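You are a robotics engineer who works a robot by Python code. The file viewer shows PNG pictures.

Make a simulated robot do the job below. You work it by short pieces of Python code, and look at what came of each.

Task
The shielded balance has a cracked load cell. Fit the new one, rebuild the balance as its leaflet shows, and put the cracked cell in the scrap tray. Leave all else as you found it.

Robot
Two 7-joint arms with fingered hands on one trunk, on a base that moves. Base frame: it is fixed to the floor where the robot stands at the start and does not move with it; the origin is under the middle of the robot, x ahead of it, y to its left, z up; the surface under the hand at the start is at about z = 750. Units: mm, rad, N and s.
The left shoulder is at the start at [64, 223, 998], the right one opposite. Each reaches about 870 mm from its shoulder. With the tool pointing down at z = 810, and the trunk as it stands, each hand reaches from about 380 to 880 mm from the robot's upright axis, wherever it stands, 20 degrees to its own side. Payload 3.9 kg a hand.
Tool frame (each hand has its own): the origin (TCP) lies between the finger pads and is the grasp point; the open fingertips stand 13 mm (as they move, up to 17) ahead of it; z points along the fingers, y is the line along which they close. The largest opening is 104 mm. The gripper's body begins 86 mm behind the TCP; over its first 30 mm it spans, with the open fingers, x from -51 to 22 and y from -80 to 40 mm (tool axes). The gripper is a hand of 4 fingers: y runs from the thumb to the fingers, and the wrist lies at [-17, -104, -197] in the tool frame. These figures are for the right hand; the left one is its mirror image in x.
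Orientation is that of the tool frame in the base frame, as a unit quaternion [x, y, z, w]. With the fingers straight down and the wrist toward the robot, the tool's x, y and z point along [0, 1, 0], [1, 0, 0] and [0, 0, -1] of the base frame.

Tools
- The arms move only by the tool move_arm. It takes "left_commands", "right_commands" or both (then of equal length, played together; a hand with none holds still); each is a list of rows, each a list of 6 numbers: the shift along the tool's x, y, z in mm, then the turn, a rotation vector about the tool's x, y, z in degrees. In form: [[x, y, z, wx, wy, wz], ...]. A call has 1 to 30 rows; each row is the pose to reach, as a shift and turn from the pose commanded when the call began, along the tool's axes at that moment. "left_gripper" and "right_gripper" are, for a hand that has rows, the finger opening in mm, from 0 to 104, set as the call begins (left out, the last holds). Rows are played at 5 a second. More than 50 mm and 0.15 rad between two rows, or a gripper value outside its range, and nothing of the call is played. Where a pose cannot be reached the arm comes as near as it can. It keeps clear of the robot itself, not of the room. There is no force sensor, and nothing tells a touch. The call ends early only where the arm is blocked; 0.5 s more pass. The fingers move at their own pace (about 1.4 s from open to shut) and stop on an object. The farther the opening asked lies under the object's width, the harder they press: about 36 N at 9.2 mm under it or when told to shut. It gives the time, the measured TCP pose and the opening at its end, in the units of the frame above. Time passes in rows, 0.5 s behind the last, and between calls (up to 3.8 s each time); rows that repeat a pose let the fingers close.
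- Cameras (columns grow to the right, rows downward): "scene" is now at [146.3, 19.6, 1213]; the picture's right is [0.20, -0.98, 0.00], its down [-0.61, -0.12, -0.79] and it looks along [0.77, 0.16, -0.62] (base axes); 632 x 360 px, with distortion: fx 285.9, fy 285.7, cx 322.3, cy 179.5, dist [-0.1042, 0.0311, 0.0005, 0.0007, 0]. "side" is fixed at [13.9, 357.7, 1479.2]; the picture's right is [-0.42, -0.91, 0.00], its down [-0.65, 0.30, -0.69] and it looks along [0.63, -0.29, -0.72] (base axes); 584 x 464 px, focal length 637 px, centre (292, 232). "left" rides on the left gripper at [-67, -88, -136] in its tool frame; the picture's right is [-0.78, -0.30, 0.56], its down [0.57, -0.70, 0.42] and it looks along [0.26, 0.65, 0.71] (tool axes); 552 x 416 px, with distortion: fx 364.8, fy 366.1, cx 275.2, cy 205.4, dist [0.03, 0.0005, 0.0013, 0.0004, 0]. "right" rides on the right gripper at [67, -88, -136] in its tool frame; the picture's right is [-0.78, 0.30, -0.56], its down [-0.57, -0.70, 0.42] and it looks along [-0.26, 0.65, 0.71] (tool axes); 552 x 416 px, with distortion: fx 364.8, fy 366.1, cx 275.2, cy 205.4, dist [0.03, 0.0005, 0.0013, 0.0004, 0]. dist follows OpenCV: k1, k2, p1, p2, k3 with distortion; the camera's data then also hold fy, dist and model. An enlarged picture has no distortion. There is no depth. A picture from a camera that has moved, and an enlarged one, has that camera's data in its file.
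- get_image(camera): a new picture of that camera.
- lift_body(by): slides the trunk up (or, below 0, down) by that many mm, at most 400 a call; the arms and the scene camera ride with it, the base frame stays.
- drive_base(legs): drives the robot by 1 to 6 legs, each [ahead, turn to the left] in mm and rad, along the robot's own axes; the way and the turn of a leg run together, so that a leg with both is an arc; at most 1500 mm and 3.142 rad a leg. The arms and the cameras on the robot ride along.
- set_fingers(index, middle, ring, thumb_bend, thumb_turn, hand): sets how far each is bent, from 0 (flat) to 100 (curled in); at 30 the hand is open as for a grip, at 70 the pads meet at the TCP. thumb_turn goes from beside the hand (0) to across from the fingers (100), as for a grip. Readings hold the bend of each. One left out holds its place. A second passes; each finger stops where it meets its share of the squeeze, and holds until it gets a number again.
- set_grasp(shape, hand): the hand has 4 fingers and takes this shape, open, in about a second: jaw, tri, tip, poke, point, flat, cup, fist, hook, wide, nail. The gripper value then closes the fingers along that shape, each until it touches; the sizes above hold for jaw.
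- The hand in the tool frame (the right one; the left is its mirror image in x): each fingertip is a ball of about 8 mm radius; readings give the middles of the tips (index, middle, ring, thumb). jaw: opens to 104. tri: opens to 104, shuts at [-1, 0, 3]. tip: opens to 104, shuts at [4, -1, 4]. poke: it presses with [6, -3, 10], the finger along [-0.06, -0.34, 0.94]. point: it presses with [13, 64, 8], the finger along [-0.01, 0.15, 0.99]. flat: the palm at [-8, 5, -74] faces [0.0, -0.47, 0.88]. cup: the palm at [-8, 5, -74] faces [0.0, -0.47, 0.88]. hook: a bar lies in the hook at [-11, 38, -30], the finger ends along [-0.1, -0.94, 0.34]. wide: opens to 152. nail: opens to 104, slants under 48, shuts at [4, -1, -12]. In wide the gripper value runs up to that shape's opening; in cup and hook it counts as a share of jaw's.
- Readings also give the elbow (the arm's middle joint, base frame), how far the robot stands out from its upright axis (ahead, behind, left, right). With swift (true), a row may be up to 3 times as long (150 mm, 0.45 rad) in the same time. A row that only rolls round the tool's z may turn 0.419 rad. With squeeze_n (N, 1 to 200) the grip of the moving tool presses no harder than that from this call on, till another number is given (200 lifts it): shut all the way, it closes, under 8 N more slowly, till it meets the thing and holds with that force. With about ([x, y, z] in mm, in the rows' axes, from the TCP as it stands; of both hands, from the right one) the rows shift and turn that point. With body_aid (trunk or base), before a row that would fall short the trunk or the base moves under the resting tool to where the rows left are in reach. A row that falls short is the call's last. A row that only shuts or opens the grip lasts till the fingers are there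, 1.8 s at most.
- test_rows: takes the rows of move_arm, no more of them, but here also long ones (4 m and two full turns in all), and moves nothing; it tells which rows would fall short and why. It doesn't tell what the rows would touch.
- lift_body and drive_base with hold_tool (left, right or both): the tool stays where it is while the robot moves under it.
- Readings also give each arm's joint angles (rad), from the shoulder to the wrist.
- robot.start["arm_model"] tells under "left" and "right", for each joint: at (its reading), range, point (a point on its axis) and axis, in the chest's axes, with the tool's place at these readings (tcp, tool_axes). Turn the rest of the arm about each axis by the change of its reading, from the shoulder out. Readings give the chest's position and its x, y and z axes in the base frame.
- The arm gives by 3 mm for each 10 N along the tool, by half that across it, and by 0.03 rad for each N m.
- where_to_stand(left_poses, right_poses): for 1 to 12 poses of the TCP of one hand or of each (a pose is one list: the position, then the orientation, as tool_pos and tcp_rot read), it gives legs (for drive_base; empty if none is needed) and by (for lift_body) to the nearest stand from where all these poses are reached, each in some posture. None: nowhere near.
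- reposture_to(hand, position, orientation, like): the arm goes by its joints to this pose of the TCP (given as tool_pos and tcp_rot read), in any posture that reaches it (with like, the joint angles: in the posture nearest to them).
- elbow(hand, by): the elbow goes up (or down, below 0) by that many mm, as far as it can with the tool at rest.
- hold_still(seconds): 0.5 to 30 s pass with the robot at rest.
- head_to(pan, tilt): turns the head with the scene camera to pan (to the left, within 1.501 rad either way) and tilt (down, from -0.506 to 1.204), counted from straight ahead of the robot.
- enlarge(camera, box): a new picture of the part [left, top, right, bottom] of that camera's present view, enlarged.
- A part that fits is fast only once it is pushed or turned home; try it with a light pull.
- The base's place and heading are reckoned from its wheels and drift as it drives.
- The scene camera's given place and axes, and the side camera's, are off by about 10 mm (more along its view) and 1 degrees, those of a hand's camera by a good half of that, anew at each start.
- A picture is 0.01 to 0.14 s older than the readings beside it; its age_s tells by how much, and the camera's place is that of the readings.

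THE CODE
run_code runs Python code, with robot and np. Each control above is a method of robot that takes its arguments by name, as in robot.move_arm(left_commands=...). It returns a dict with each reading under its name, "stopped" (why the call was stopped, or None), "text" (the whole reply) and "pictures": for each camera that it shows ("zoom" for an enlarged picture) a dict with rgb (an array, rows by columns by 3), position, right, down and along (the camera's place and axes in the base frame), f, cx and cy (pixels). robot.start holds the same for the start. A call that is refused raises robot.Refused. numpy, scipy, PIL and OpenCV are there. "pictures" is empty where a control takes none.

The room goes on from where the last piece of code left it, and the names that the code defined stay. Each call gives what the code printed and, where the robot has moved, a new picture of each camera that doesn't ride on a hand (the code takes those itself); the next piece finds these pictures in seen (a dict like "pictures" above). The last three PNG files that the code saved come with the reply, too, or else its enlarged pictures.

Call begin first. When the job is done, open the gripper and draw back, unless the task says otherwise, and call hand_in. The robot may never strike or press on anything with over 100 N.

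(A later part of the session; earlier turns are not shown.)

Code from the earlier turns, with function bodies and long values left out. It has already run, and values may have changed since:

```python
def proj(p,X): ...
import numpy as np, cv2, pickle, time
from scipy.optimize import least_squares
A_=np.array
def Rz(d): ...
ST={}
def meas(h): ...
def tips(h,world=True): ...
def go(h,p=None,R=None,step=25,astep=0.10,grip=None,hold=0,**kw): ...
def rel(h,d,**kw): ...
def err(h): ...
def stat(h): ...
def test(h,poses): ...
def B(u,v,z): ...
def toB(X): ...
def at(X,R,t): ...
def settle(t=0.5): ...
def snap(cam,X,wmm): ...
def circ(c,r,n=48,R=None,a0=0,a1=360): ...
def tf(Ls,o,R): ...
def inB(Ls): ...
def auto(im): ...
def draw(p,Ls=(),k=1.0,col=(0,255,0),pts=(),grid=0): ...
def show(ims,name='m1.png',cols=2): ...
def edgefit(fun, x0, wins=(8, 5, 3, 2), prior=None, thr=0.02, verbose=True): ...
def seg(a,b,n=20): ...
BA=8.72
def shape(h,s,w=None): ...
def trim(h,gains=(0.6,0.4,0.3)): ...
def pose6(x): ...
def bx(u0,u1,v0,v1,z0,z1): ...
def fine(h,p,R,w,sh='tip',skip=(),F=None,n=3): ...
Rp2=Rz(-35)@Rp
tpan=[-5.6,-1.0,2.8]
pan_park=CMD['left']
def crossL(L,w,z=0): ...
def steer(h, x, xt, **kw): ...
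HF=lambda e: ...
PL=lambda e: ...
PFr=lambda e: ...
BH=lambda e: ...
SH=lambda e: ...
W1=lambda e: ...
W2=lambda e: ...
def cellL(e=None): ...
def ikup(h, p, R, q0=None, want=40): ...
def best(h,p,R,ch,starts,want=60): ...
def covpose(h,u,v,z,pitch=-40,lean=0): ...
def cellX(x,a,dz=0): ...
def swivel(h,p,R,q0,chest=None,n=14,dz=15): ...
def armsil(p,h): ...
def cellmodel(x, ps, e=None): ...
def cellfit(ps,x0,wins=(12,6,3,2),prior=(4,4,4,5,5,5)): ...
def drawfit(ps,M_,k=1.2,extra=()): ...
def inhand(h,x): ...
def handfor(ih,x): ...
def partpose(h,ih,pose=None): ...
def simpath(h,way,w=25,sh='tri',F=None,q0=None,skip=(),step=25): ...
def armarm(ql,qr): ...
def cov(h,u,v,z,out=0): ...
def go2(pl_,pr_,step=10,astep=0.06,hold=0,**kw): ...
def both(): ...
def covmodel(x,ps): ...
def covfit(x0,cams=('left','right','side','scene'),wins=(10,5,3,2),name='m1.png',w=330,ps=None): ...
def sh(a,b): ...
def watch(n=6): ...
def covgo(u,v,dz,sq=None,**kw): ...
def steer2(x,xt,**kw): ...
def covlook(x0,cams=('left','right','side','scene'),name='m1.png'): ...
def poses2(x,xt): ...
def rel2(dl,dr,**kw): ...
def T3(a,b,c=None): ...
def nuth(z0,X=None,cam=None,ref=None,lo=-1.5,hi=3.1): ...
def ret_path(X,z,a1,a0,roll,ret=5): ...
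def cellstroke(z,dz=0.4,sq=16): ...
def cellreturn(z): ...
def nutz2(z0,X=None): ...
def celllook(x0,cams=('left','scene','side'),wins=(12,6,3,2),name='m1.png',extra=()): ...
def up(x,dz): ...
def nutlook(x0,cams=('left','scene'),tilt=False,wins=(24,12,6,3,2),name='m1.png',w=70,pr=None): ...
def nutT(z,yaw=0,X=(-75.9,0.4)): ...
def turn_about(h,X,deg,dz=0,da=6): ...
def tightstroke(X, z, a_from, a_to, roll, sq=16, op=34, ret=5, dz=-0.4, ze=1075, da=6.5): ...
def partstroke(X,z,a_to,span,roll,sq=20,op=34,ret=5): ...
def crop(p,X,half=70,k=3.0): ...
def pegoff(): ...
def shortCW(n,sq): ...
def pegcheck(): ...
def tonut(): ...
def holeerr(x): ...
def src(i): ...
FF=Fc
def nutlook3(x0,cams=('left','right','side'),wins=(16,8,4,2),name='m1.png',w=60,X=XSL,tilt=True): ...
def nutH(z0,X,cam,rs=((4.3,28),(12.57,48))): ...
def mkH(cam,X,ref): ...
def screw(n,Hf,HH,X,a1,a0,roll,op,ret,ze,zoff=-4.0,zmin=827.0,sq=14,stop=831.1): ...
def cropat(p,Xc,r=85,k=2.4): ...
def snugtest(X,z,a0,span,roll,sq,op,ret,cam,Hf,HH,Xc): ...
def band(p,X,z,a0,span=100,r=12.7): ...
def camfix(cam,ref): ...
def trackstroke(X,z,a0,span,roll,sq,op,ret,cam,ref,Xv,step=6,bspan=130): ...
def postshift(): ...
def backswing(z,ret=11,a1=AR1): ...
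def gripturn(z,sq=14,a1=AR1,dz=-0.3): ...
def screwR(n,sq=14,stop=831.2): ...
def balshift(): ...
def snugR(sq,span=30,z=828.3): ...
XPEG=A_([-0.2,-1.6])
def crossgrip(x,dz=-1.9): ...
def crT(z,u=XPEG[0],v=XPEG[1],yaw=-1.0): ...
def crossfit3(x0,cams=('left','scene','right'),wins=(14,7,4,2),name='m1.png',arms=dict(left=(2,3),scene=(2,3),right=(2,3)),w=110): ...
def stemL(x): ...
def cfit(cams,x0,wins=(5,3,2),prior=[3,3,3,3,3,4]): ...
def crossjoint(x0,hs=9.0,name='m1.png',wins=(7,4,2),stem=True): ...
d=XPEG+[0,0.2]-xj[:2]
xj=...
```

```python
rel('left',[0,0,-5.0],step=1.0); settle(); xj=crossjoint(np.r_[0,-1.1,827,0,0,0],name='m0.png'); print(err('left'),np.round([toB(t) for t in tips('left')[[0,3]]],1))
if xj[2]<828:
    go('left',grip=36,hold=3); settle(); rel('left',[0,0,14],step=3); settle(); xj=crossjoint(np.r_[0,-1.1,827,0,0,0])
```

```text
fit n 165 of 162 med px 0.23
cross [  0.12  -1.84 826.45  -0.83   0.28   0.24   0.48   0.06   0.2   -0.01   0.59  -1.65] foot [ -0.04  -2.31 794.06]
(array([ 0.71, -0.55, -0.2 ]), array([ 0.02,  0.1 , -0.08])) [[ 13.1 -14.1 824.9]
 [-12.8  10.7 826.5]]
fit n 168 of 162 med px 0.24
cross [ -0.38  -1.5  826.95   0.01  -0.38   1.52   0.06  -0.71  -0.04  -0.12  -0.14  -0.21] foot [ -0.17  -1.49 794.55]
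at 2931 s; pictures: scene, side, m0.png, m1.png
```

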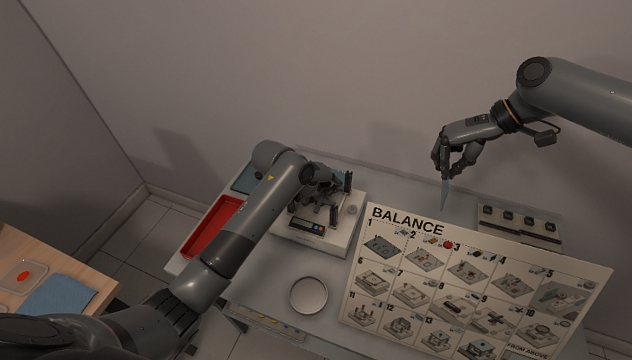

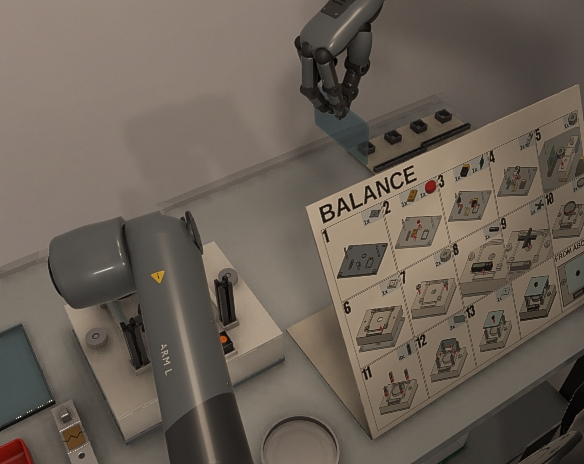

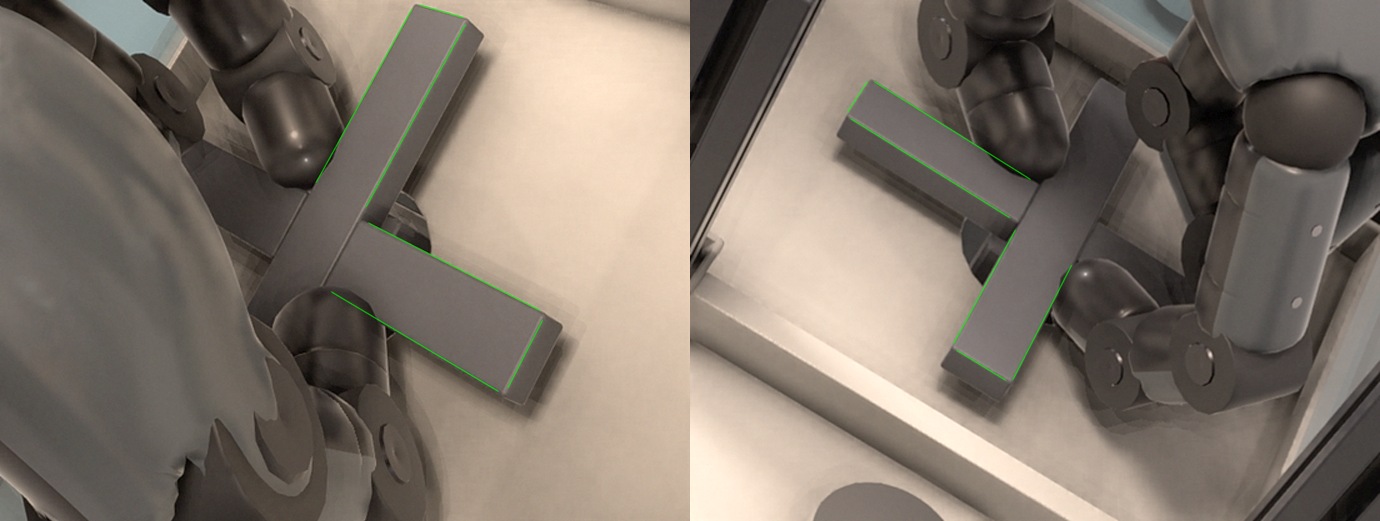

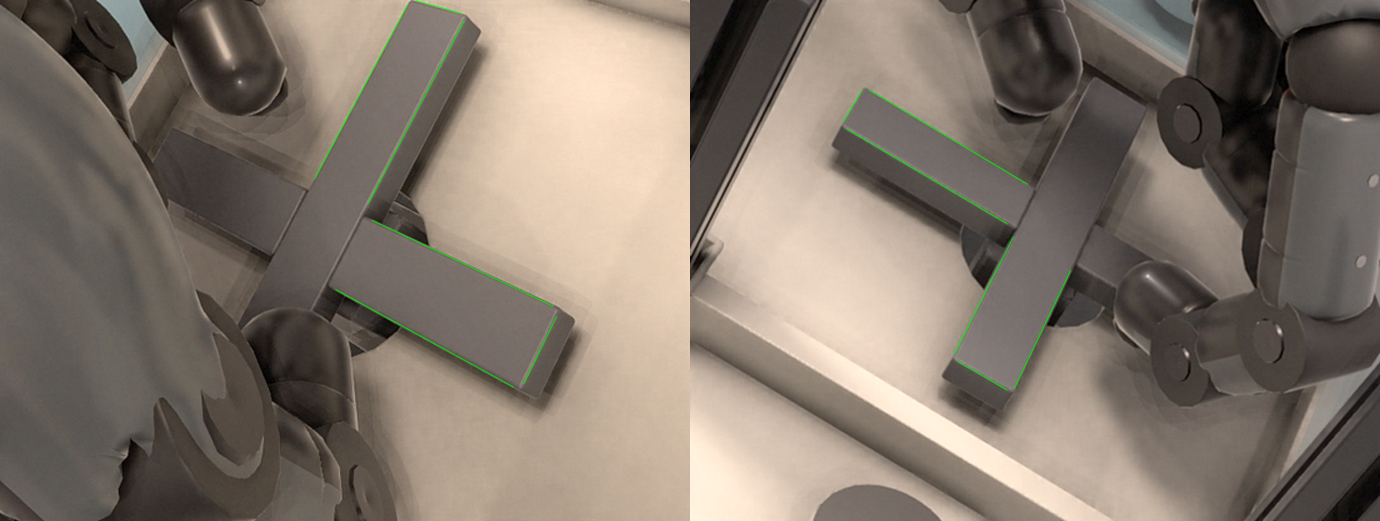

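```python
XCR=xj.copy()
rel('left',Rz(BA)@[-2,0,0]+[0,0,45],step=8); rel('left',[0,0,75],step=15)
FF['crossS']=bx(-42,42,-44,41,816,827)
go('left',*at(B(-150,-10,945),Rp2,tpan),step=18); shape('left','tip',103); stat('left')
PANP=(-231,-55)
way=[at(B(-180,-30,860),Rp2,tpan),at(B(*PANP,810),Rp2,tpan),at(B(*PANP,786),Rp2,tpan),at(B(*PANP,763.5),Rp2,tpan)]
simpath('left',way,w=103,sh='tip',F=FF,skip=('pan',),step=10); t_=test('left',way); print(t_[:60]); assert t_.startswith('every')
print(np.round(toB(pan_park[0]),1),np.round(toB(way[-1][0]),1))
for w_ in way[:3]: go('left',*w_,step=14)
trim('left',(0.6,0.3)); stat('left'); print(np.round([toB(t) for t in tips('left')[[0,3]]],1))
def panlook(x0,cams=('left','scene'),w=150,wins=(12,6,3,2),tilt=True,name='m1.png',rs=(43,46),extra=()):
    ps=[snap(c,B(*x0[:3]),w) for c in cams]
    def m(x):
        o,R=pose6(np.r_[x,0]); return [(p,circ(o,r,60,R)) for p in ps for r in rs]
    x=edgefit(m,A_(x0[:5],float),wins=wins,prior=[4,4,4]+([5,5] if tilt else [.01,.01])); print('pan',np.round(x,2)); M_=m(x)
    show([draw(p,[l for q,l in M_ if q is p]+list(extra),1.1) for p in ps],name,cols=2); return x
xp=panlook([-231,-55,768.7,0,0],rs=(43,),tilt=False)
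```

```text
left pos [388.5, 265.9, 947.8] err [ 0.71 -0.6  -0.79] [ 0.1  -0.07  0.03] w 98.4 bend [32.0, 93.0, 95.0, 30.0, 98.0] elb [18.4, 367.6, 981.5] q [0.04, 0.476, -0.122, 2.313, 1.035, -1.627, -0.778]
[-175.  -29.  864.] e 0.0 lim 0.19 fore (136, 'shield') hand (45.0, 'leaf') [-0.16  0.45 -0.25  2.28  0.89 -1.44 -0.91] [-553.  131.  973.]
[-226.  -54.  814.] e 0.0 lim 0.2 fore (137, 'shield') hand (17.7, 'leaf') [-0.35  0.44 -0.37  2.31  0.76 -1.29 -0.97] [-611.  116.  979.]
[-226.  -54.  790.] e 0.0 lim 0.22 fore (135, 'leaf') hand (18.8, 'leaf') [-0.35  0.43 -0.38  2.25  0.75 -1.24 -1.02] [-613.  113.  979.]
[-226.  -54.  767.] e 0.0 lim 0.29 fore (126, 'table') hand (20.1, 'leaf') [-0.35  0.42 -0.4   2.19  0.75 -1.19 -1.06] [-613.  111.  978.]
every row is in reach
left fingertips at the last pose, as n
[-224.8  -54.4  766.9] [-225.8  -54.4  767.1]
left pos [316.0, 208.8, 787.4] err [ 1.45 -0.94 -2.19] [ 0.1  -0.07  0.03] w 98.4 bend [32.0, 93.0, 95.0, 30.0, 98.0] elb [-92.7, 319.7, 982.6] q [-0.344, 0.431, -0.389, 2.238, 0.749, -1.234, -1.016]
[[-218.6 -115.4  784.5]
 [-240.2    2.   783.7]]
fit n 70 of 122 med px 0.79
pan [-230.96  -55.08  768.09   -0.     -0.  ]
at 2951 s; pictures: scene, side, m1.png
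```

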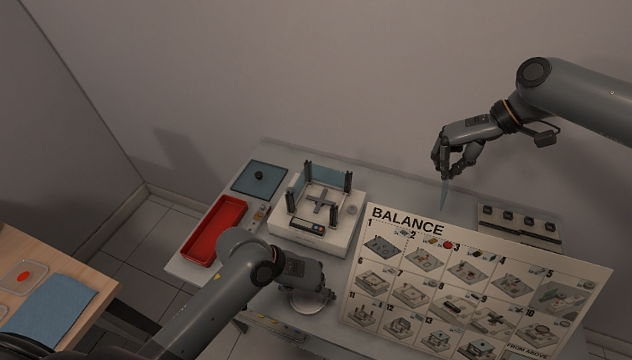

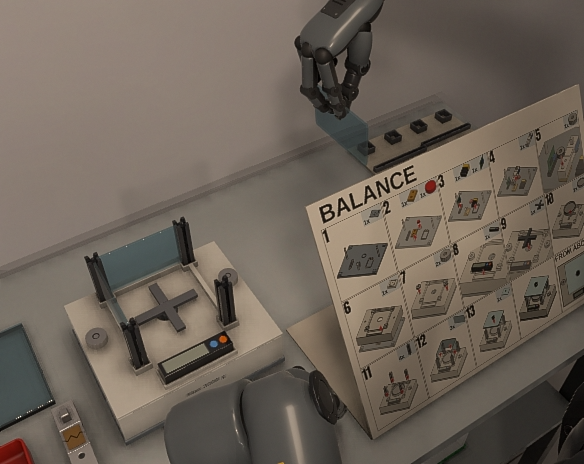

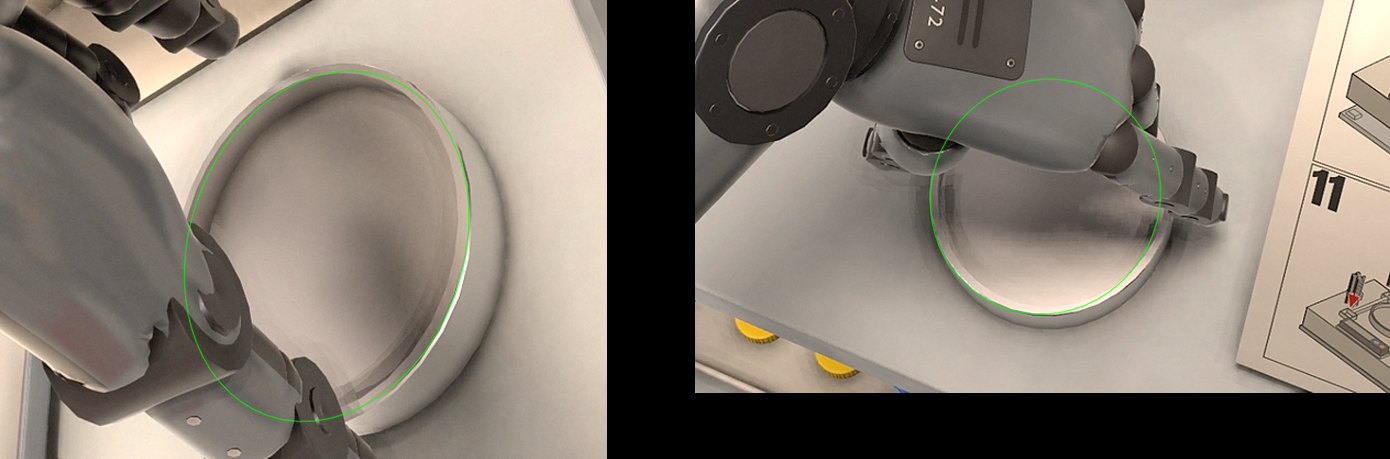

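```python
def panlook(x0,cams=('left','scene'),w=130,wins=(8,5,3,2),tilt=True,name='m1.png',rs=(43,46),extra=(),free=False,arcs={}):
    ps=[snap(c,B(*x0[:3]),w) for c in cams]
    def m(x):
        o,R=pose6(np.r_[x[:5],0]); rr=x[5:7]; out=[]
        for p in ps:
            for a,b in arcs.get(p['cam'],((0,360),)):
                out+=[(p,circ(A_([0,0,0.]),r,int((b-a)/5),a0=a,a1=b)@R.T+o) for r in rr]
        return out
    x=edgefit(m,np.r_[x0[:5],rs],wins=wins,prior=[4,4,4]+([5,5] if tilt else [.01,.01])+([1,1] if free else [.01,.01])); print('pan',np.round(x,2)); M_=m(x)
    show([draw(p,[l for q,l in M_ if q is p]+list(extra),1.2) for p in ps],name,cols=2); return x
xp=panlook([-230,-56.5,768.5,0,0],tilt=False,free=True,rs=(42.8,45.6),arcs=dict(left=((-200,20),),scene=((100,260),)))
```

```text
fit n 127 of 156 med px 0.44
pan [-226.85  -55.6   764.43   -0.      0.     45.85   45.85]
at 2951 s; pictures: m1.png
```

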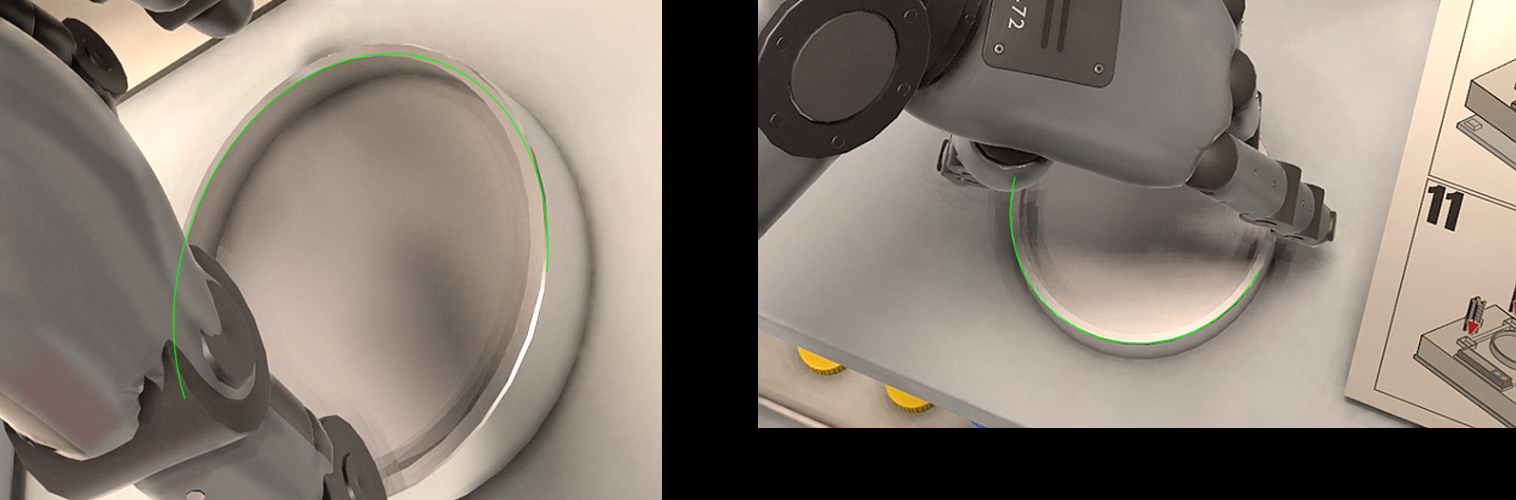

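```python
def rectify(p,u0,v0,z,half=58,s=6):
    n=int(2*half*s); g=(np.arange(n)-n/2+.5)/s; U,V=np.meshgrid(-g,-g,indexing='ij')
    P=B(u0,v0,z)+np.stack([U.ravel(),V.ravel(),0*U.ravel()],1)@Rz(BA).T; uv=proj(p,P).astype(np.float32).reshape(n,n,2)
    return cv2.remap(auto(p['rgb']),uv[...,0],uv[...,1],cv2.INTER_CUBIC)
def rings(im,rs=(43,46),s=6,dash=True):
    im=im.copy(); n=im.shape[0]
    for r in rs:
        for a in np.arange(0,360,10): cv2.circle(im,(int(round((n/2-.5+r*s*np.cos(np.radians(a)))*8)),int(round((n/2-.5+r*s*np.sin(np.radians(a)))*8))),12,(0,255,0),-1,cv2.LINE_AA,3)
    return im
pp=[snap(c,B(-230,-56,766),125) for c in('left','scene')]
show([rings(rectify(p,-230,-56,768.5)) for p in pp],cols=2)
```

```text
at 2951 s; pictures: m1.png
```

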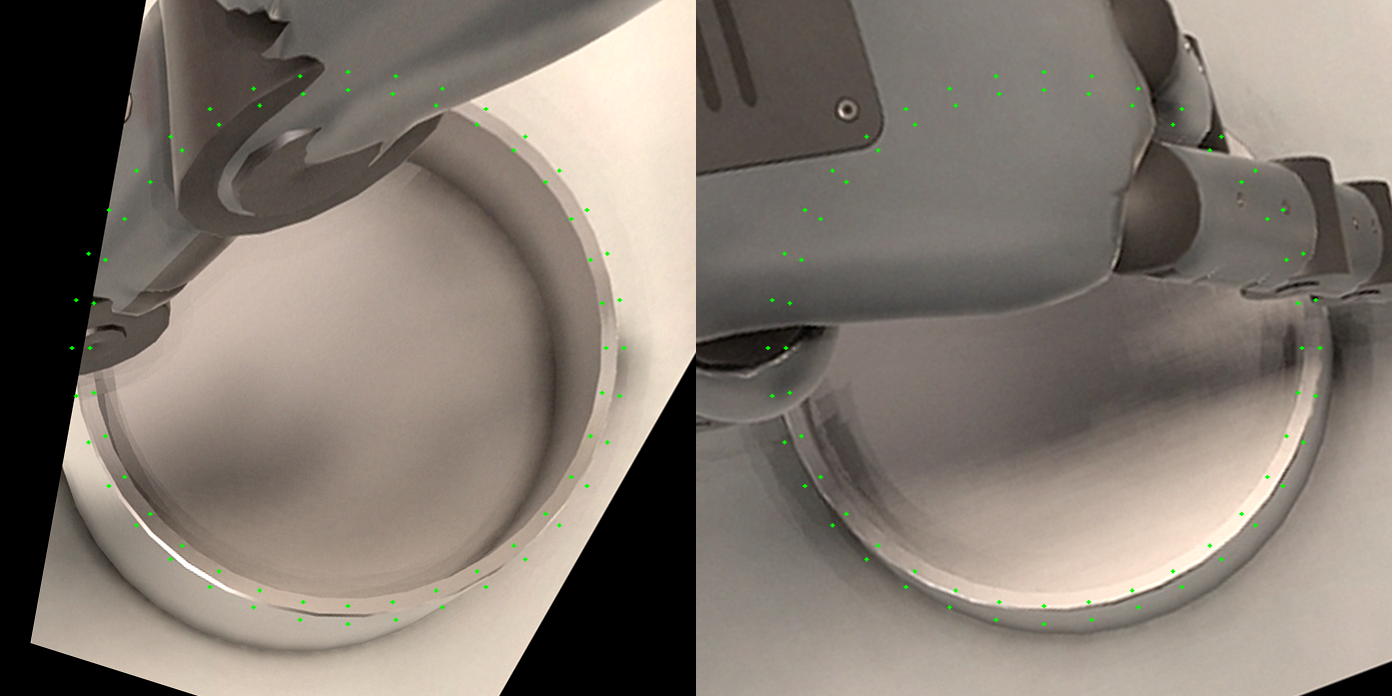

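```python
PANP=(-229.6,-55.8)
go('left',*at(B(*PANP,773),Rp2,tpan),step=5); go('left',*at(B(*PANP,763.5),Rp2,tpan),step=3); settle(); stat('left'); print(np.round([toB(t) for t in tips('left')[[0,3]]],1))
go('left',grip=0,hold=5,squeeze_n=12); settle(); stat('left'); print(np.round([toB(t) for t in tips('left')[[0,3]]],1))
assert ST['left_width']>70
IHp=inhand('left',[-229,-56.3,768.5,0,0,0]); FF.pop('pan')
rel('left',[0,0,8],step=2); rel('left',[0,0,22],step=6); settle(); stat('left')
xp=partpose('left',IHp,meas('left')); print(np.round(xp,2))
pp=[snap(c,B(*xp[:3])+[0,0,-3],125) for c in('left','scene')]
show([rings(rectify(p,*xp[:3]),(42.3,45)) for p in pp],cols=2)
```

```text
left pos [318.0, 207.4, 768.7] err [ 1.94 -1.76  1.61] [ 0.1  -0.07  0.03] w 98.4 bend [32.0, 93.0, 95.0, 30.0, 98.0] elb [-91.7, 314.5, 979.8] q [-0.337, 0.424, -0.408, 2.175, 0.744, -1.185, -1.045]
[[-216.8 -117.1  765.8]
 [-238.4    0.3  765. ]]
left pos [317.9, 207.4, 768.5] err [ 1.84 -1.76  1.41] [ 0.13 -0.18  0.03] w 86.1 bend [38.0, 100.0, 100.0, 37.0, 98.0] elb [-91.7, 314.5, 979.8] q [-0.339, 0.424, -0.408, 2.175, 0.745, -1.185, -1.045]
[[-219.2 -106.5  764.5]
 [-237.6   -6.1  763.4]]
left pos [316.9, 209.1, 798.8] err [ 0.84 -0.06  1.71] [ 0.13 -0.18  0.03] w 86.1 bend [38.0, 100.0, 100.0, 37.0, 98.0] elb [-92.6, 317.2, 980.2] q [-0.34, 0.433, -0.382, 2.262, 0.749, -1.257, -0.998]
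[-228.18  -56.49  800.19    0.1    -0.2     0.03]
at 2958 s; pictures: scene, side, m1.png
```

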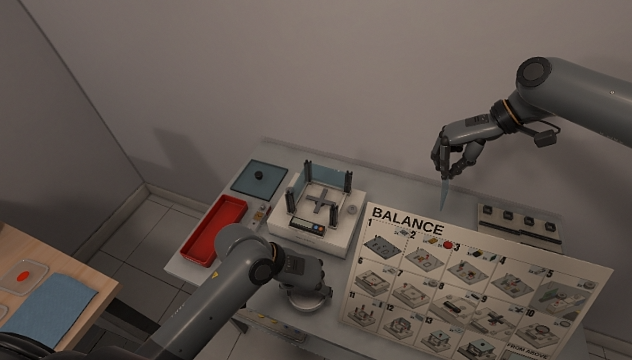

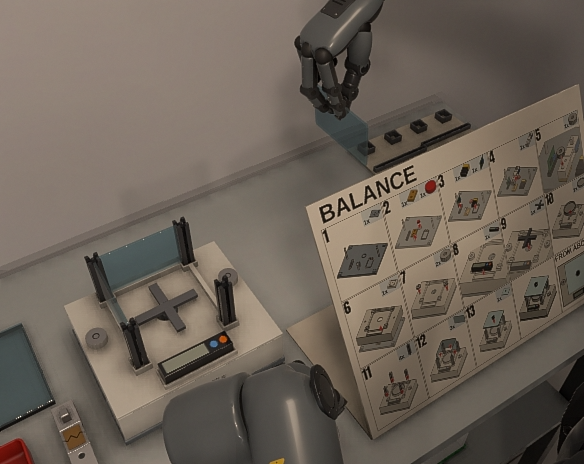

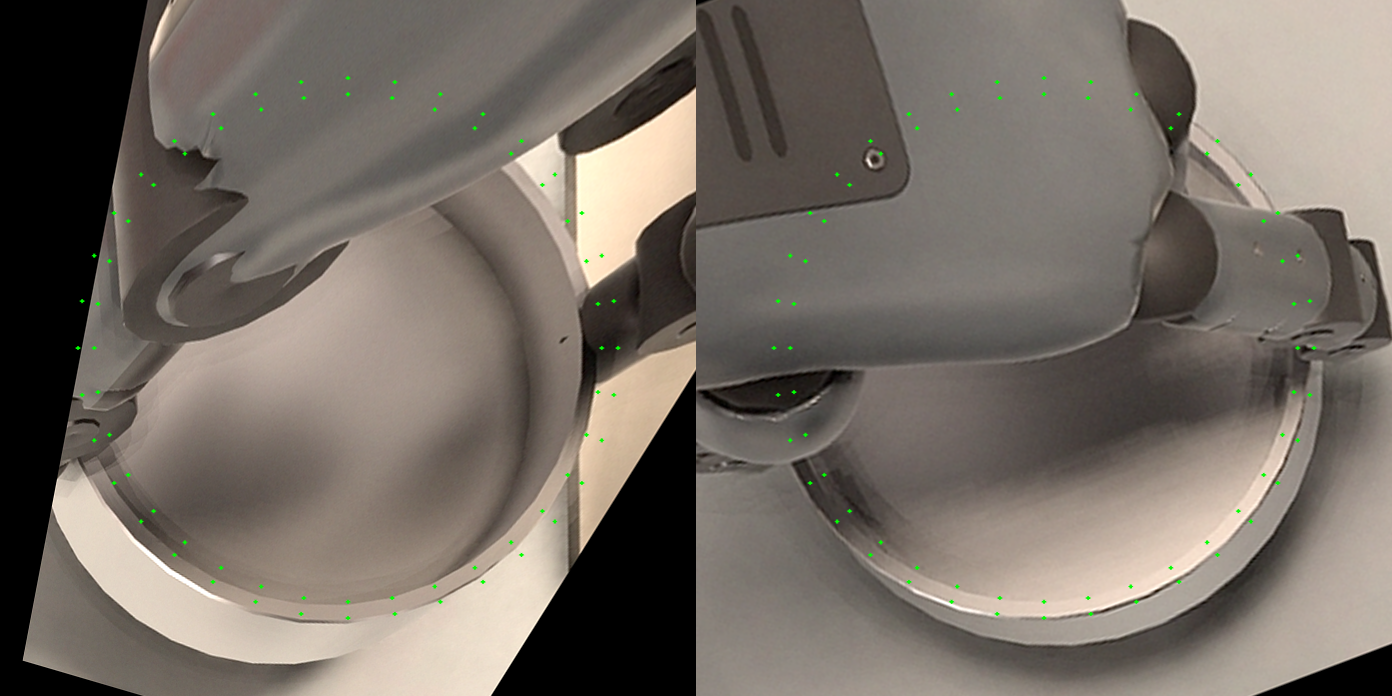

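```python
def unrect(pts,c,s=6,n=696): return A_([B(c[0]-(y-n/2+.5)/s,c[1]-(x-n/2+.5)/s,c[2]) for x,y in pts])
c0=xp[:3].copy()
obs=[(pp[0],45,0,[(560,225),(580,285),(585,350),(580,410),(555,490),(520,545),(470,588),(400,614),(340,622),(280,617),(215,600),(140,548),(78,460)]),
(pp[0],42.3,0,[(500,170),(545,235),(570,350),(560,430),(535,495),(490,555),(430,590),(350,605),(280,600),(210,578),(150,535),(92,455)]),
(pp[0],45,-17.1,[(53,510),(85,565),(130,610),(180,642),(230,658),(290,664),(350,655)]),
(pp[1],45,0,[(x-696,y) for x,y in[(1200,122),(1250,170),(1308,370),(1295,440),(1250,520),(1180,582),(1100,613),(1040,618),(970,606),(900,577),(840,530),(797,467)]]),
(pp[1],45,-17.1,[(x-696,y) for x,y in[(1320,400),(1295,500),(1230,580),(1150,630),(1060,646),(980,635)]])]
def res(x):
    o,R=pose6(np.r_[x,0]); out=[]
    for p,r,dz,pts in obs:
        X=unrect(pts,c0); a=R.T@(p['position']-o); d=(X-p['position'])@R; t=(dz-a[2])/d[:,2]; q_=a[:2]+d[:,:2]*t[:,None]; out+=list(np.hypot(*q_.T)-r)
    return A_(out)
s_=least_squares(res,np.r_[c0,0,0],loss='soft_l1',f_scale=0.5); print(np.round(s_.x,2),np.round(s_.fun,1))
def panmodel(p,x,arc,bottom=True):
    o,R=pose6(np.r_[x[:5],0]); a=R.T@(p['position']-o); az=np.degrees(np.arctan2(a[1],a[0])); out=[]
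    def cc(r,z,a0,a1): t=np.radians(np.linspace(a0,a1,max(4,int((a1-a0)/5)))); return np.c_[r*np.cos(t),r*np.sin(t),0*t+z]@R.T+o
    for a0,a1 in arc: out+=[cc(45,0,a0,a1),cc(42.3,0,a0,a1)]
    if bottom: out+=[cc(45,-17.1,az-45,az+45)]
    return out
xq=s_.x; show([draw(p,panmodel(p,xq,((0,360),)),1.2) for p in pp],cols=2)
```

```text
[-227.4   -55.35  796.64   -0.07   -0.89] [ 0.6 -0.2 -1.  -0.9 -0.   0.8  1.   0.  -0.4 -0.6  0.   0.2  1.   1.   0.2 -0.8 -0.7  0.2  1.2  0.7 -0.5 -0.8 -0.2  0.1  1.2  0.9  0.2 -0.4 -0.3
 -0.3  0.1  0.7  1.4  1.2 -0.1  0.2  0.1  0.2  0.  -0.2 -0.6 -0.3  0.2  0.4 -0.1  0.3 -0.   0.4  0.5  0.7]
at 2958 s; pictures: m1.png
```

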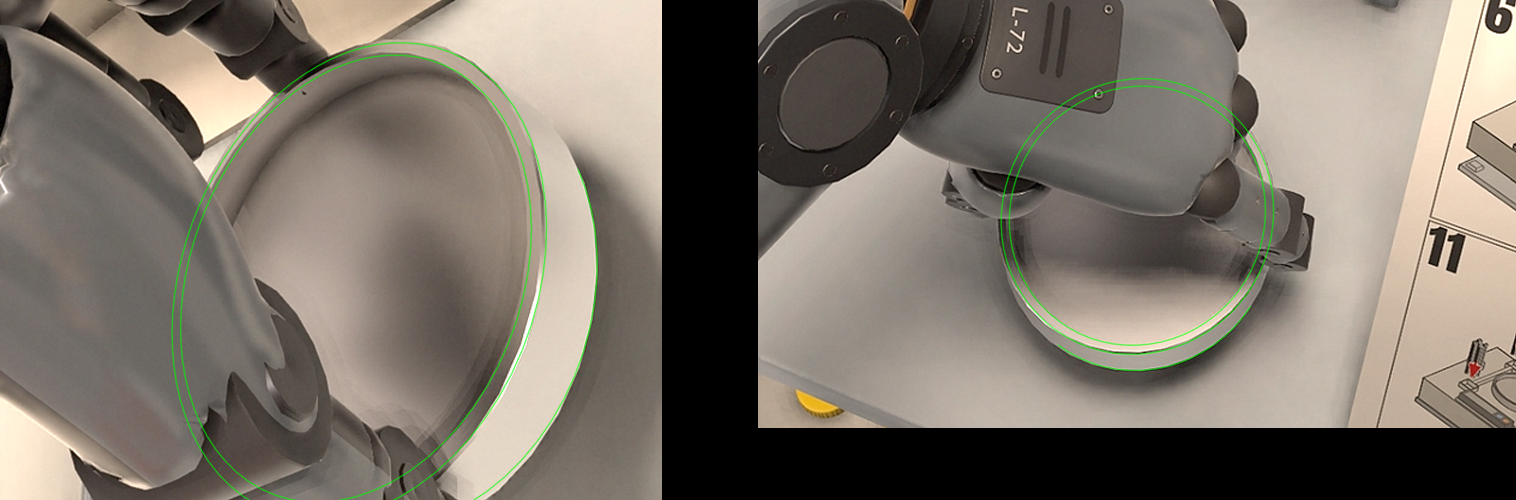

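```python
o,R=pose6(np.r_[xq[:3],0,-0.4,0]); pm,Rm=meas('left'); IHp=(Rm.T@(o-pm),Rm.T@R)
def pnT(z,u=-0.3,v=-1.5,yaw=35): return A_([u,v,z,0,0,yaw],float)
way=[handfor(IHp,pnT(825,-205,-45,0)),handfor(IHp,pnT(870,-185,-30,5)),handfor(IHp,pnT(940,-170,-20,10)),handfor(IHp,pnT(940,-80,-5,30)),handfor(IHp,pnT(940)),handfor(IHp,pnT(885)),handfor(IHp,pnT(860))]
simpath('left',way+[handfor(IHp,pnT(839))],w=88,sh='tip',F=FF,step=10,skip=('crossS',)); t_=test('left',way); print(t_[:60]); assert t_.startswith('every')
print(fine('left',*handfor(IHp,pnT(839)),100,'tip',F=FF,skip=('crossS',),n=4))
```

```text
[-201.  -45.  827.] e 0.0 lim 0.24 fore (137, 'leaf') hand (24.0, 'leaf') [-0.26  0.44 -0.33  2.28  0.81 -1.34 -0.95] [-584.  122.  975.]
[-181.  -30.  872.] e 0.0 lim 0.18 fore (138, 'shield') hand (34.5, 'leaf') [-0.19  0.43 -0.26  2.34  0.81 -1.43 -0.82] [-565.  126.  973.]
[-166.  -19.  942.] e 0.0 lim 0.08 fore (156, 'shield') hand (48.6, 'leaf') [-0.08  0.43 -0.17  2.43  0.84 -1.58 -0.64] [-531.  131.  972.]
[-77.  -3. 942.] e 0.0 lim 0.1 fore (159, 'leaf') hand (35.0, 'post-1-1') [ 0.11  0.35 -0.22  2.2   0.58 -1.49 -0.38] [-469.  114.  969.]
[  3.   1. 942.] e 0.0 lim 0.35 fore (151, 'leaf') hand (37.1, 'post-1-1') [ 0.33  0.32 -0.23  1.92  0.54 -1.43 -0.33] [-404.  105.  986.]
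[  3.   1. 887.] e 0.0 lim 0.6 fore (99, 'shield') hand (9.2, 'post1-1') [ 0.26  0.31 -0.27  1.84  0.51 -1.3  -0.38] [-423.  100.  977.]
[  3.   1. 862.] e 0.0 lim 0.69 fore (74, 'shield') hand (8.7, 'paneB') [ 0.24  0.3  -0.28  1.79  0.51 -1.23 -0.41] [-429.   98.  974.]
[  3.   1. 841.] e 0.0 lim 0.69 fore (53, 'shield') hand (7.4, 'paneB') [ 0.22  0.29 -0.29  1.75  0.5  -1.18 -0.43] [-433.   95.  972.]
every row is in reach
left fingertips at the last pose, as n
[(3.9, 'post1-1'), (6.0, 'post-11'), (7.3, 'sock1-1'), (7.4, 'paneB')]
at 2958 s; pictures: scene, side
```

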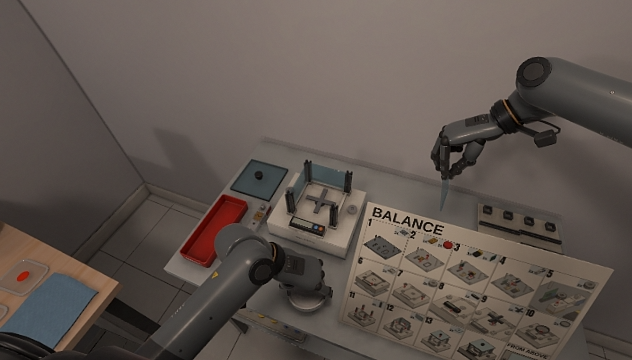

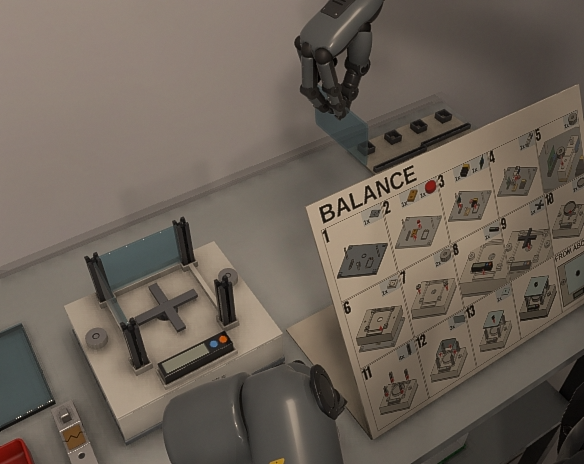

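```python
for w_ in way[:5]: go('left',*w_,step=12,astep=0.05)
trim('left',(0.5,0.3)); stat('left')
go('left',*way[5],step=7); go('left',*way[6],step=5); trim('left',(0.5,0.3)); stat('left')
xp=partpose('left',IHp,meas('left')); print(np.round(xp,2))
pp=[snap(c,B(*xp[:3])+[0,0,-8],w_) for c,w_ in(('left',135),('scene',125),('right',125))]
show([draw(p,panmodel(p,xp,((0,360),)),1.15) for p in pp],cols=2)
```

```text
left pos [532.4, 298.9, 942.5] err [0.17 0.06 0.36] [0.04 0.03 0.03] w 87.4 bend [39.0, 100.0, 100.0, 35.0, 98.0] elb [112.1, 341.1, 985.7] q [0.328, 0.319, -0.23, 1.918, 0.545, -1.429, -0.339]
left pos [532.4, 298.4, 862.2] err [ 0.17 -0.44  0.06] [ 0.05  0.04 -0.13] w 86.2 bend [39.0, 100.0, 100.0, 36.0, 99.0] elb [88.1, 331.9, 973.1] q [0.243, 0.302, -0.286, 1.789, 0.506, -1.23, -0.405]
[ -0.2   -1.95 860.06   0.06   0.02  34.87]
at 2975 s; pictures: scene, side, m1.png
```

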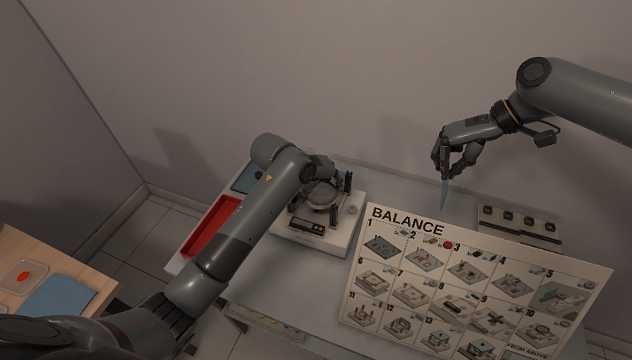

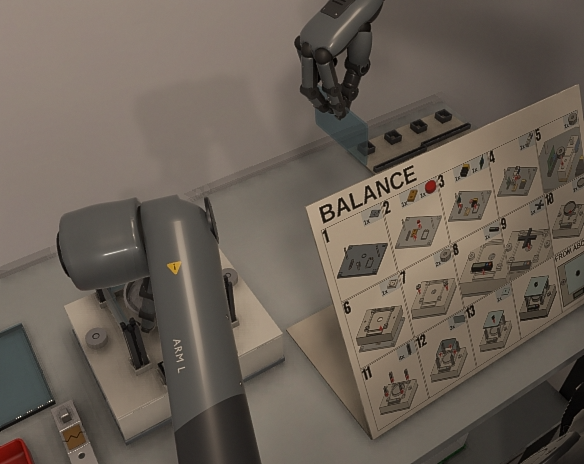

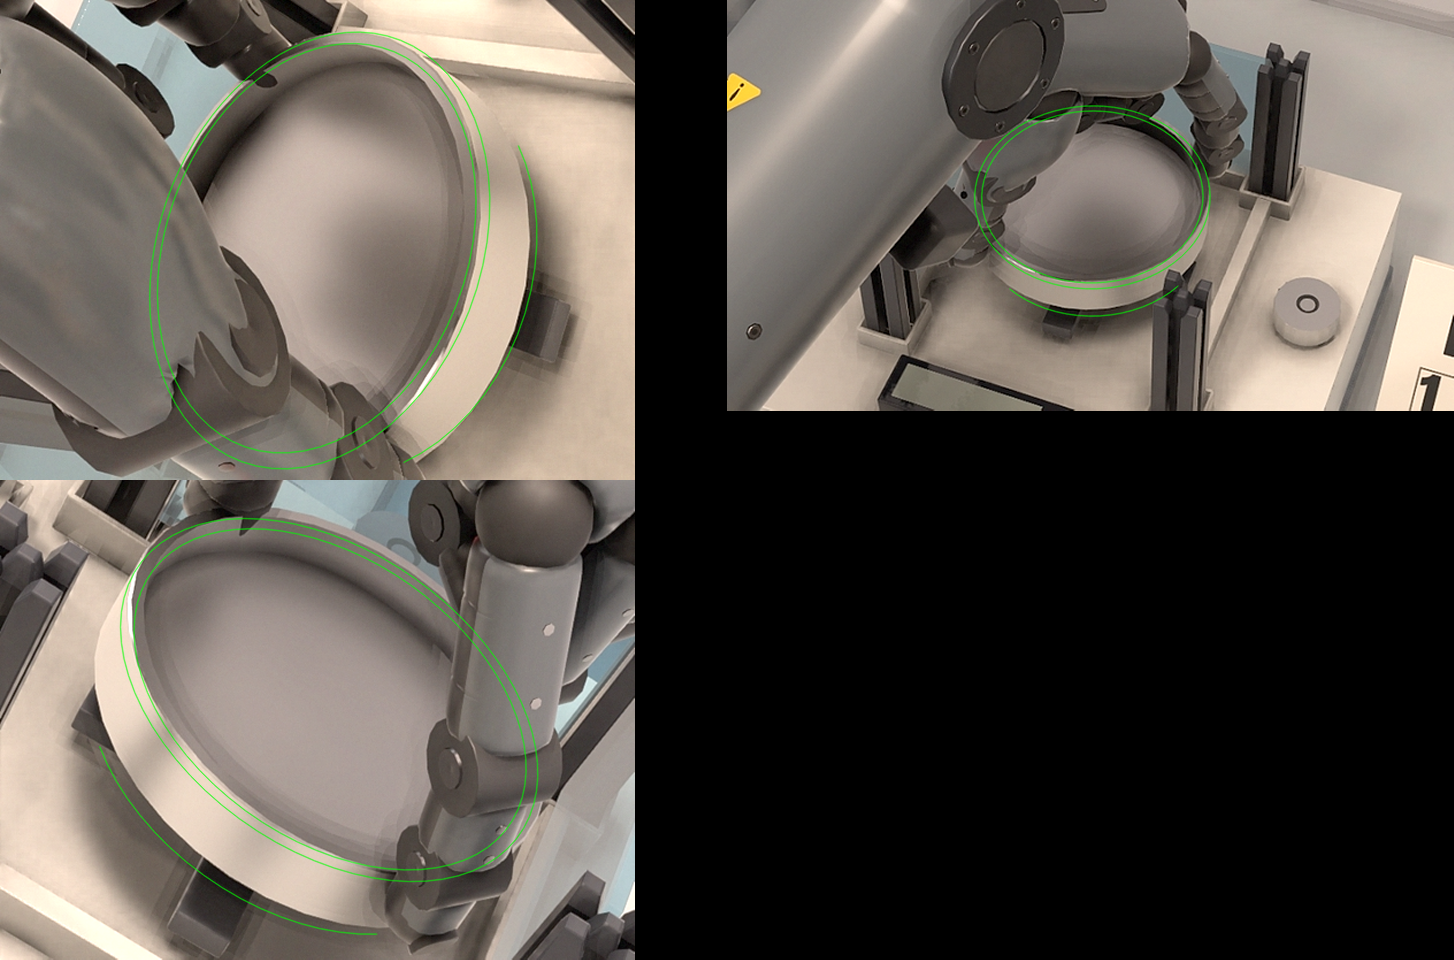

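```python
def rayd(p,uv):
    uv=A_(uv,float); return p['along']+((uv[:,:1]-p['cx'])/p['f'])*p['right']+((uv[:,1:]-p['cy'])/p['f'])*p['down']
def qq(pts,ox=0,oy=0,k=1.15): return [((x-ox+.5)/k-.5,(y-oy+.5)/k-.5) for x,y in pts]
obs=[(pp[2],45,0,qq([(300,514),(370,540),(430,590),(135,590),(160,710),(215,780),(290,835),(380,868)],0,480)),
(pp[2],45,-17.1,qq([(95,660),(100,720),(140,795),(200,855),(280,905),(370,928)],0,480)),
(pp[0],45,0,qq([(345,32),(410,45),(460,100),(481,180),(475,270),(445,360),(410,420),(200,130)])),
(pp[0],45,-17.1,qq([(505,115),(528,200),(525,300),(495,385),(440,450)])),
(pp[1],45,0,qq([(1207,190),(1190,245),(1140,275),(1080,283),(1020,268),(1130,112),(1180,135)],727)),
(pp[1],45,-17.1,qq([(1000,280),(1040,302),(1100,309),(1160,292)],727))]
def res(x):
    o,R=pose6(np.r_[x,0]); out=[]
    for p,r,dz,pts in obs:
        a=R.T@(p['position']-o); d=rayd(p,pts)@R; t=(dz-a[2])/d[:,2]; q_=a[:2]+d[:,:2]*t[:,None]; out+=list(np.hypot(*q_.T)-r)
    return A_(out)
s_=least_squares(res,np.r_[xp[:3],0,0],loss='soft_l1',f_scale=0.5); print(np.round(s_.x,2),np.round(s_.fun,1))
PARC=dict(left=((-170,-60),(125,190)),scene=((-120,-55),(135,240)),right=((40,95),(150,290)))
def panfit3(x0,ps=None,wins=(4,3,2),name='m1.png',free=False,cams=(('left',135),('scene',125),('right',125))):
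    ps=ps or [snap(c,B(*x0[:3])+[0,0,-8],w_) for c,w_ in cams]
    def m(x):
        o,R=pose6(np.r_[x[:5],0]); out=[]
        def cc(r,z,a0,a1): t=np.radians(np.linspace(a0,a1,max(4,int((a1-a0)/4)))); return np.c_[r*np.cos(t),r*np.sin(t),0*t+z]@R.T+o
        for i,p in enumerate(ps):
            a=R.T@(p['position']-o); az=np.degrees(np.arctan2(a[1],a[0])); d=x[8+2*i]*p['right']+x[9+2*i]*p['down']
            for a0,a1 in PARC[p['cam']]: out+=[(p,cc(x[5],0,a0,a1)+d),(p,cc(x[6],0,a0,a1)+d)]
            out+=[(p,cc(x[5],-x[7],az-(45 if p['cam']!='right' else 70),az+(45 if p['cam']!='right' else 25))+d)]
        return out
    x=edgefit(m,np.r_[x0[:5],PANG,np.zeros(2*len(ps))],wins=wins,prior=[3,3,3,4,4]+([.7]*3 if free else [.01]*3)+[.35]*(2*len(ps))); o,R=pose6(np.r_[x[:5],0])
    print('pan',np.round(x,2),'skirt',np.round(toB(o-x[7]*R[:,2]),2)); M_=m(x)
    show([draw(p,[l for q,l in M_ if q is p],1.15) for p in ps],name,cols=2); return x
PANG=[45,42.3,17.1]
xq=panfit3(s_.x,pp,free=True)
```

```text
[ -0.79  -1.01 861.73  -1.13   1.73] [ 0.3  1.  -1.7 -1.5 -0.5  0.   0.2  0.1 -0.9 -0.4 -0.4 -0.5  0.3  0.9 -0.2  0.4  0.4  0.3  0.4  1.1  2.2  0.3  1.3 -0.3  0.1  1.   1.2  0.1  1.5
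  0.4 -0.2  0.1 -0.6  0.6 -0.3 -1.  -1.3 -0.5]
fit n 310 of 333 med px 0.29
pan [ -0.1   -0.79 863.03  -1.03   1.72  45.41  42.66  17.06   0.41   0.79   0.04  -0.1    0.05   0.63] skirt [ -0.61  -1.09 845.98]
at 2975 s; pictures: m1.png
```

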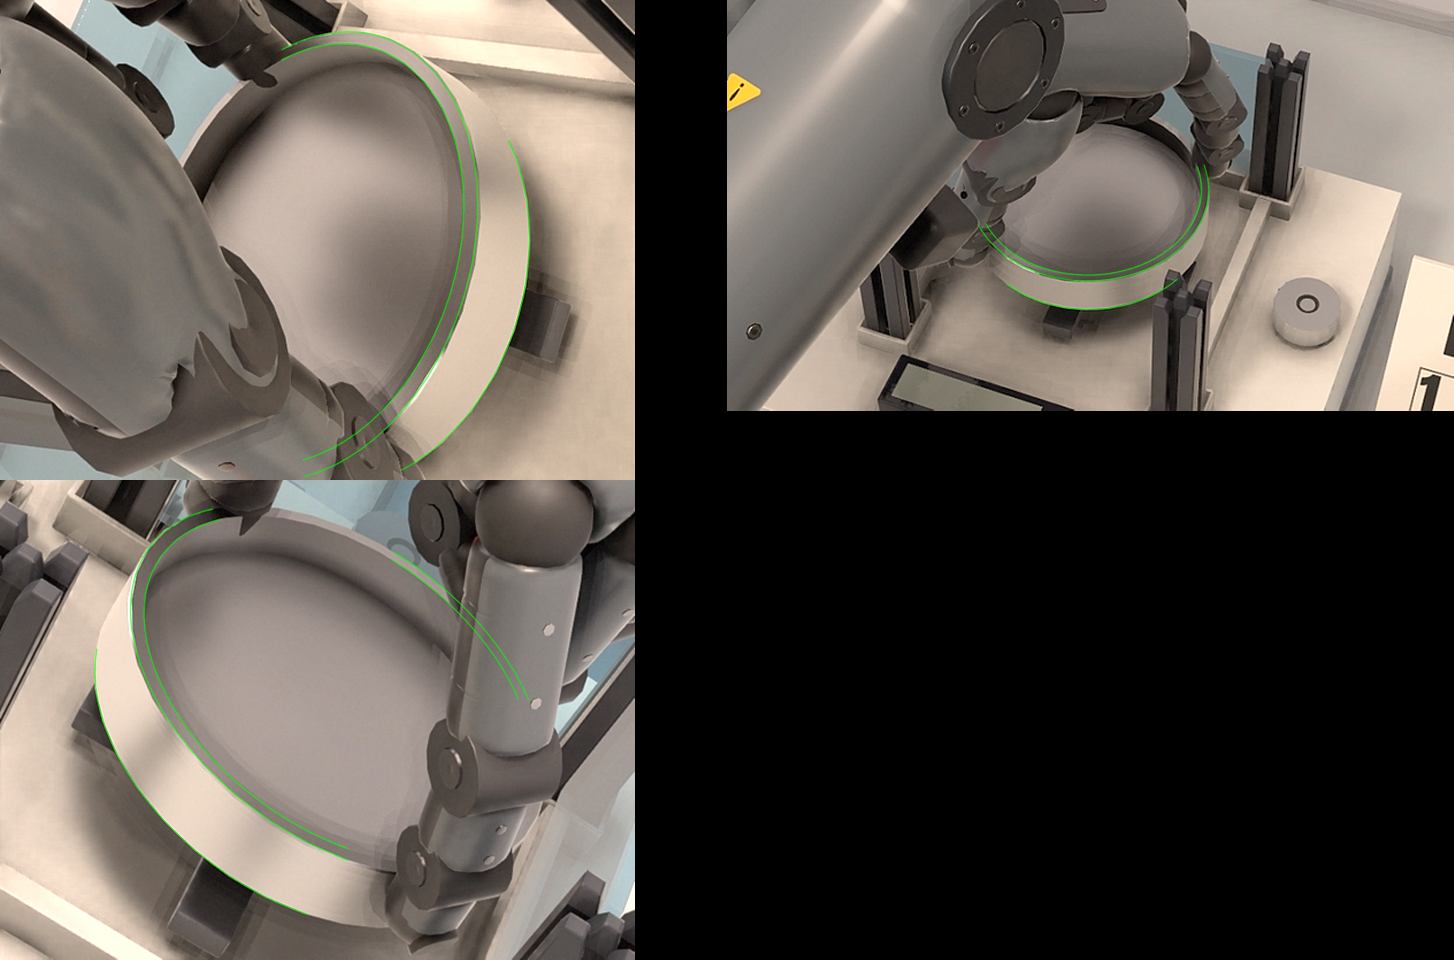

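```python
PANG=[45.4,42.65,17.1]
PARC=dict(left=((-170,-60),(150,190)),scene=((-120,-55),(135,240)),right=((65,110),(150,285)))
def pn0(z,u=-0.3,v=-1.5): return A_([u,v,z,0,0,0],float)
steer('left',np.r_[xq[:5],0],pn0(852),step=2.5,astep=0.01); settle(); print(err('left'),ST['left_width'])
xq=panfit3(pn0(852.5),wins=(8,5,3,2),name='m0.png')
steer('left',np.r_[xq[:3],xq[3:5]*0.8,0],pn0(847.5),step=1.2,astep=0.01); settle(); print(err('left'))
xq=panfit3(pn0(847.5),wins=(8,5,3,2))
```

```text
(array([-0.46, -0.92, -0.92]), array([-0.35, -0.16, -0.22])) 86.2
fit n 303 of 313 med px 0.35
pan [ -0.44  -1.53 851.4   -0.42  -0.2   45.4   42.65  17.1    0.87   0.2    0.2    0.01   0.11   0.82] skirt [ -0.38  -1.65 834.3 ]
(array([ 0.81, -1.47, -1.52]), array([-0.1 , -0.18, -0.18]))
fit n 304 of 313 med px 0.33
pan [ -0.42  -1.74 845.61  -0.21  -0.47  45.4   42.65  17.1    0.09  -0.08  -0.12   0.01   0.25   0.18] skirt [ -0.28  -1.8  828.51]
at 2979 s; pictures: scene, side, m0.png, m1.png
```

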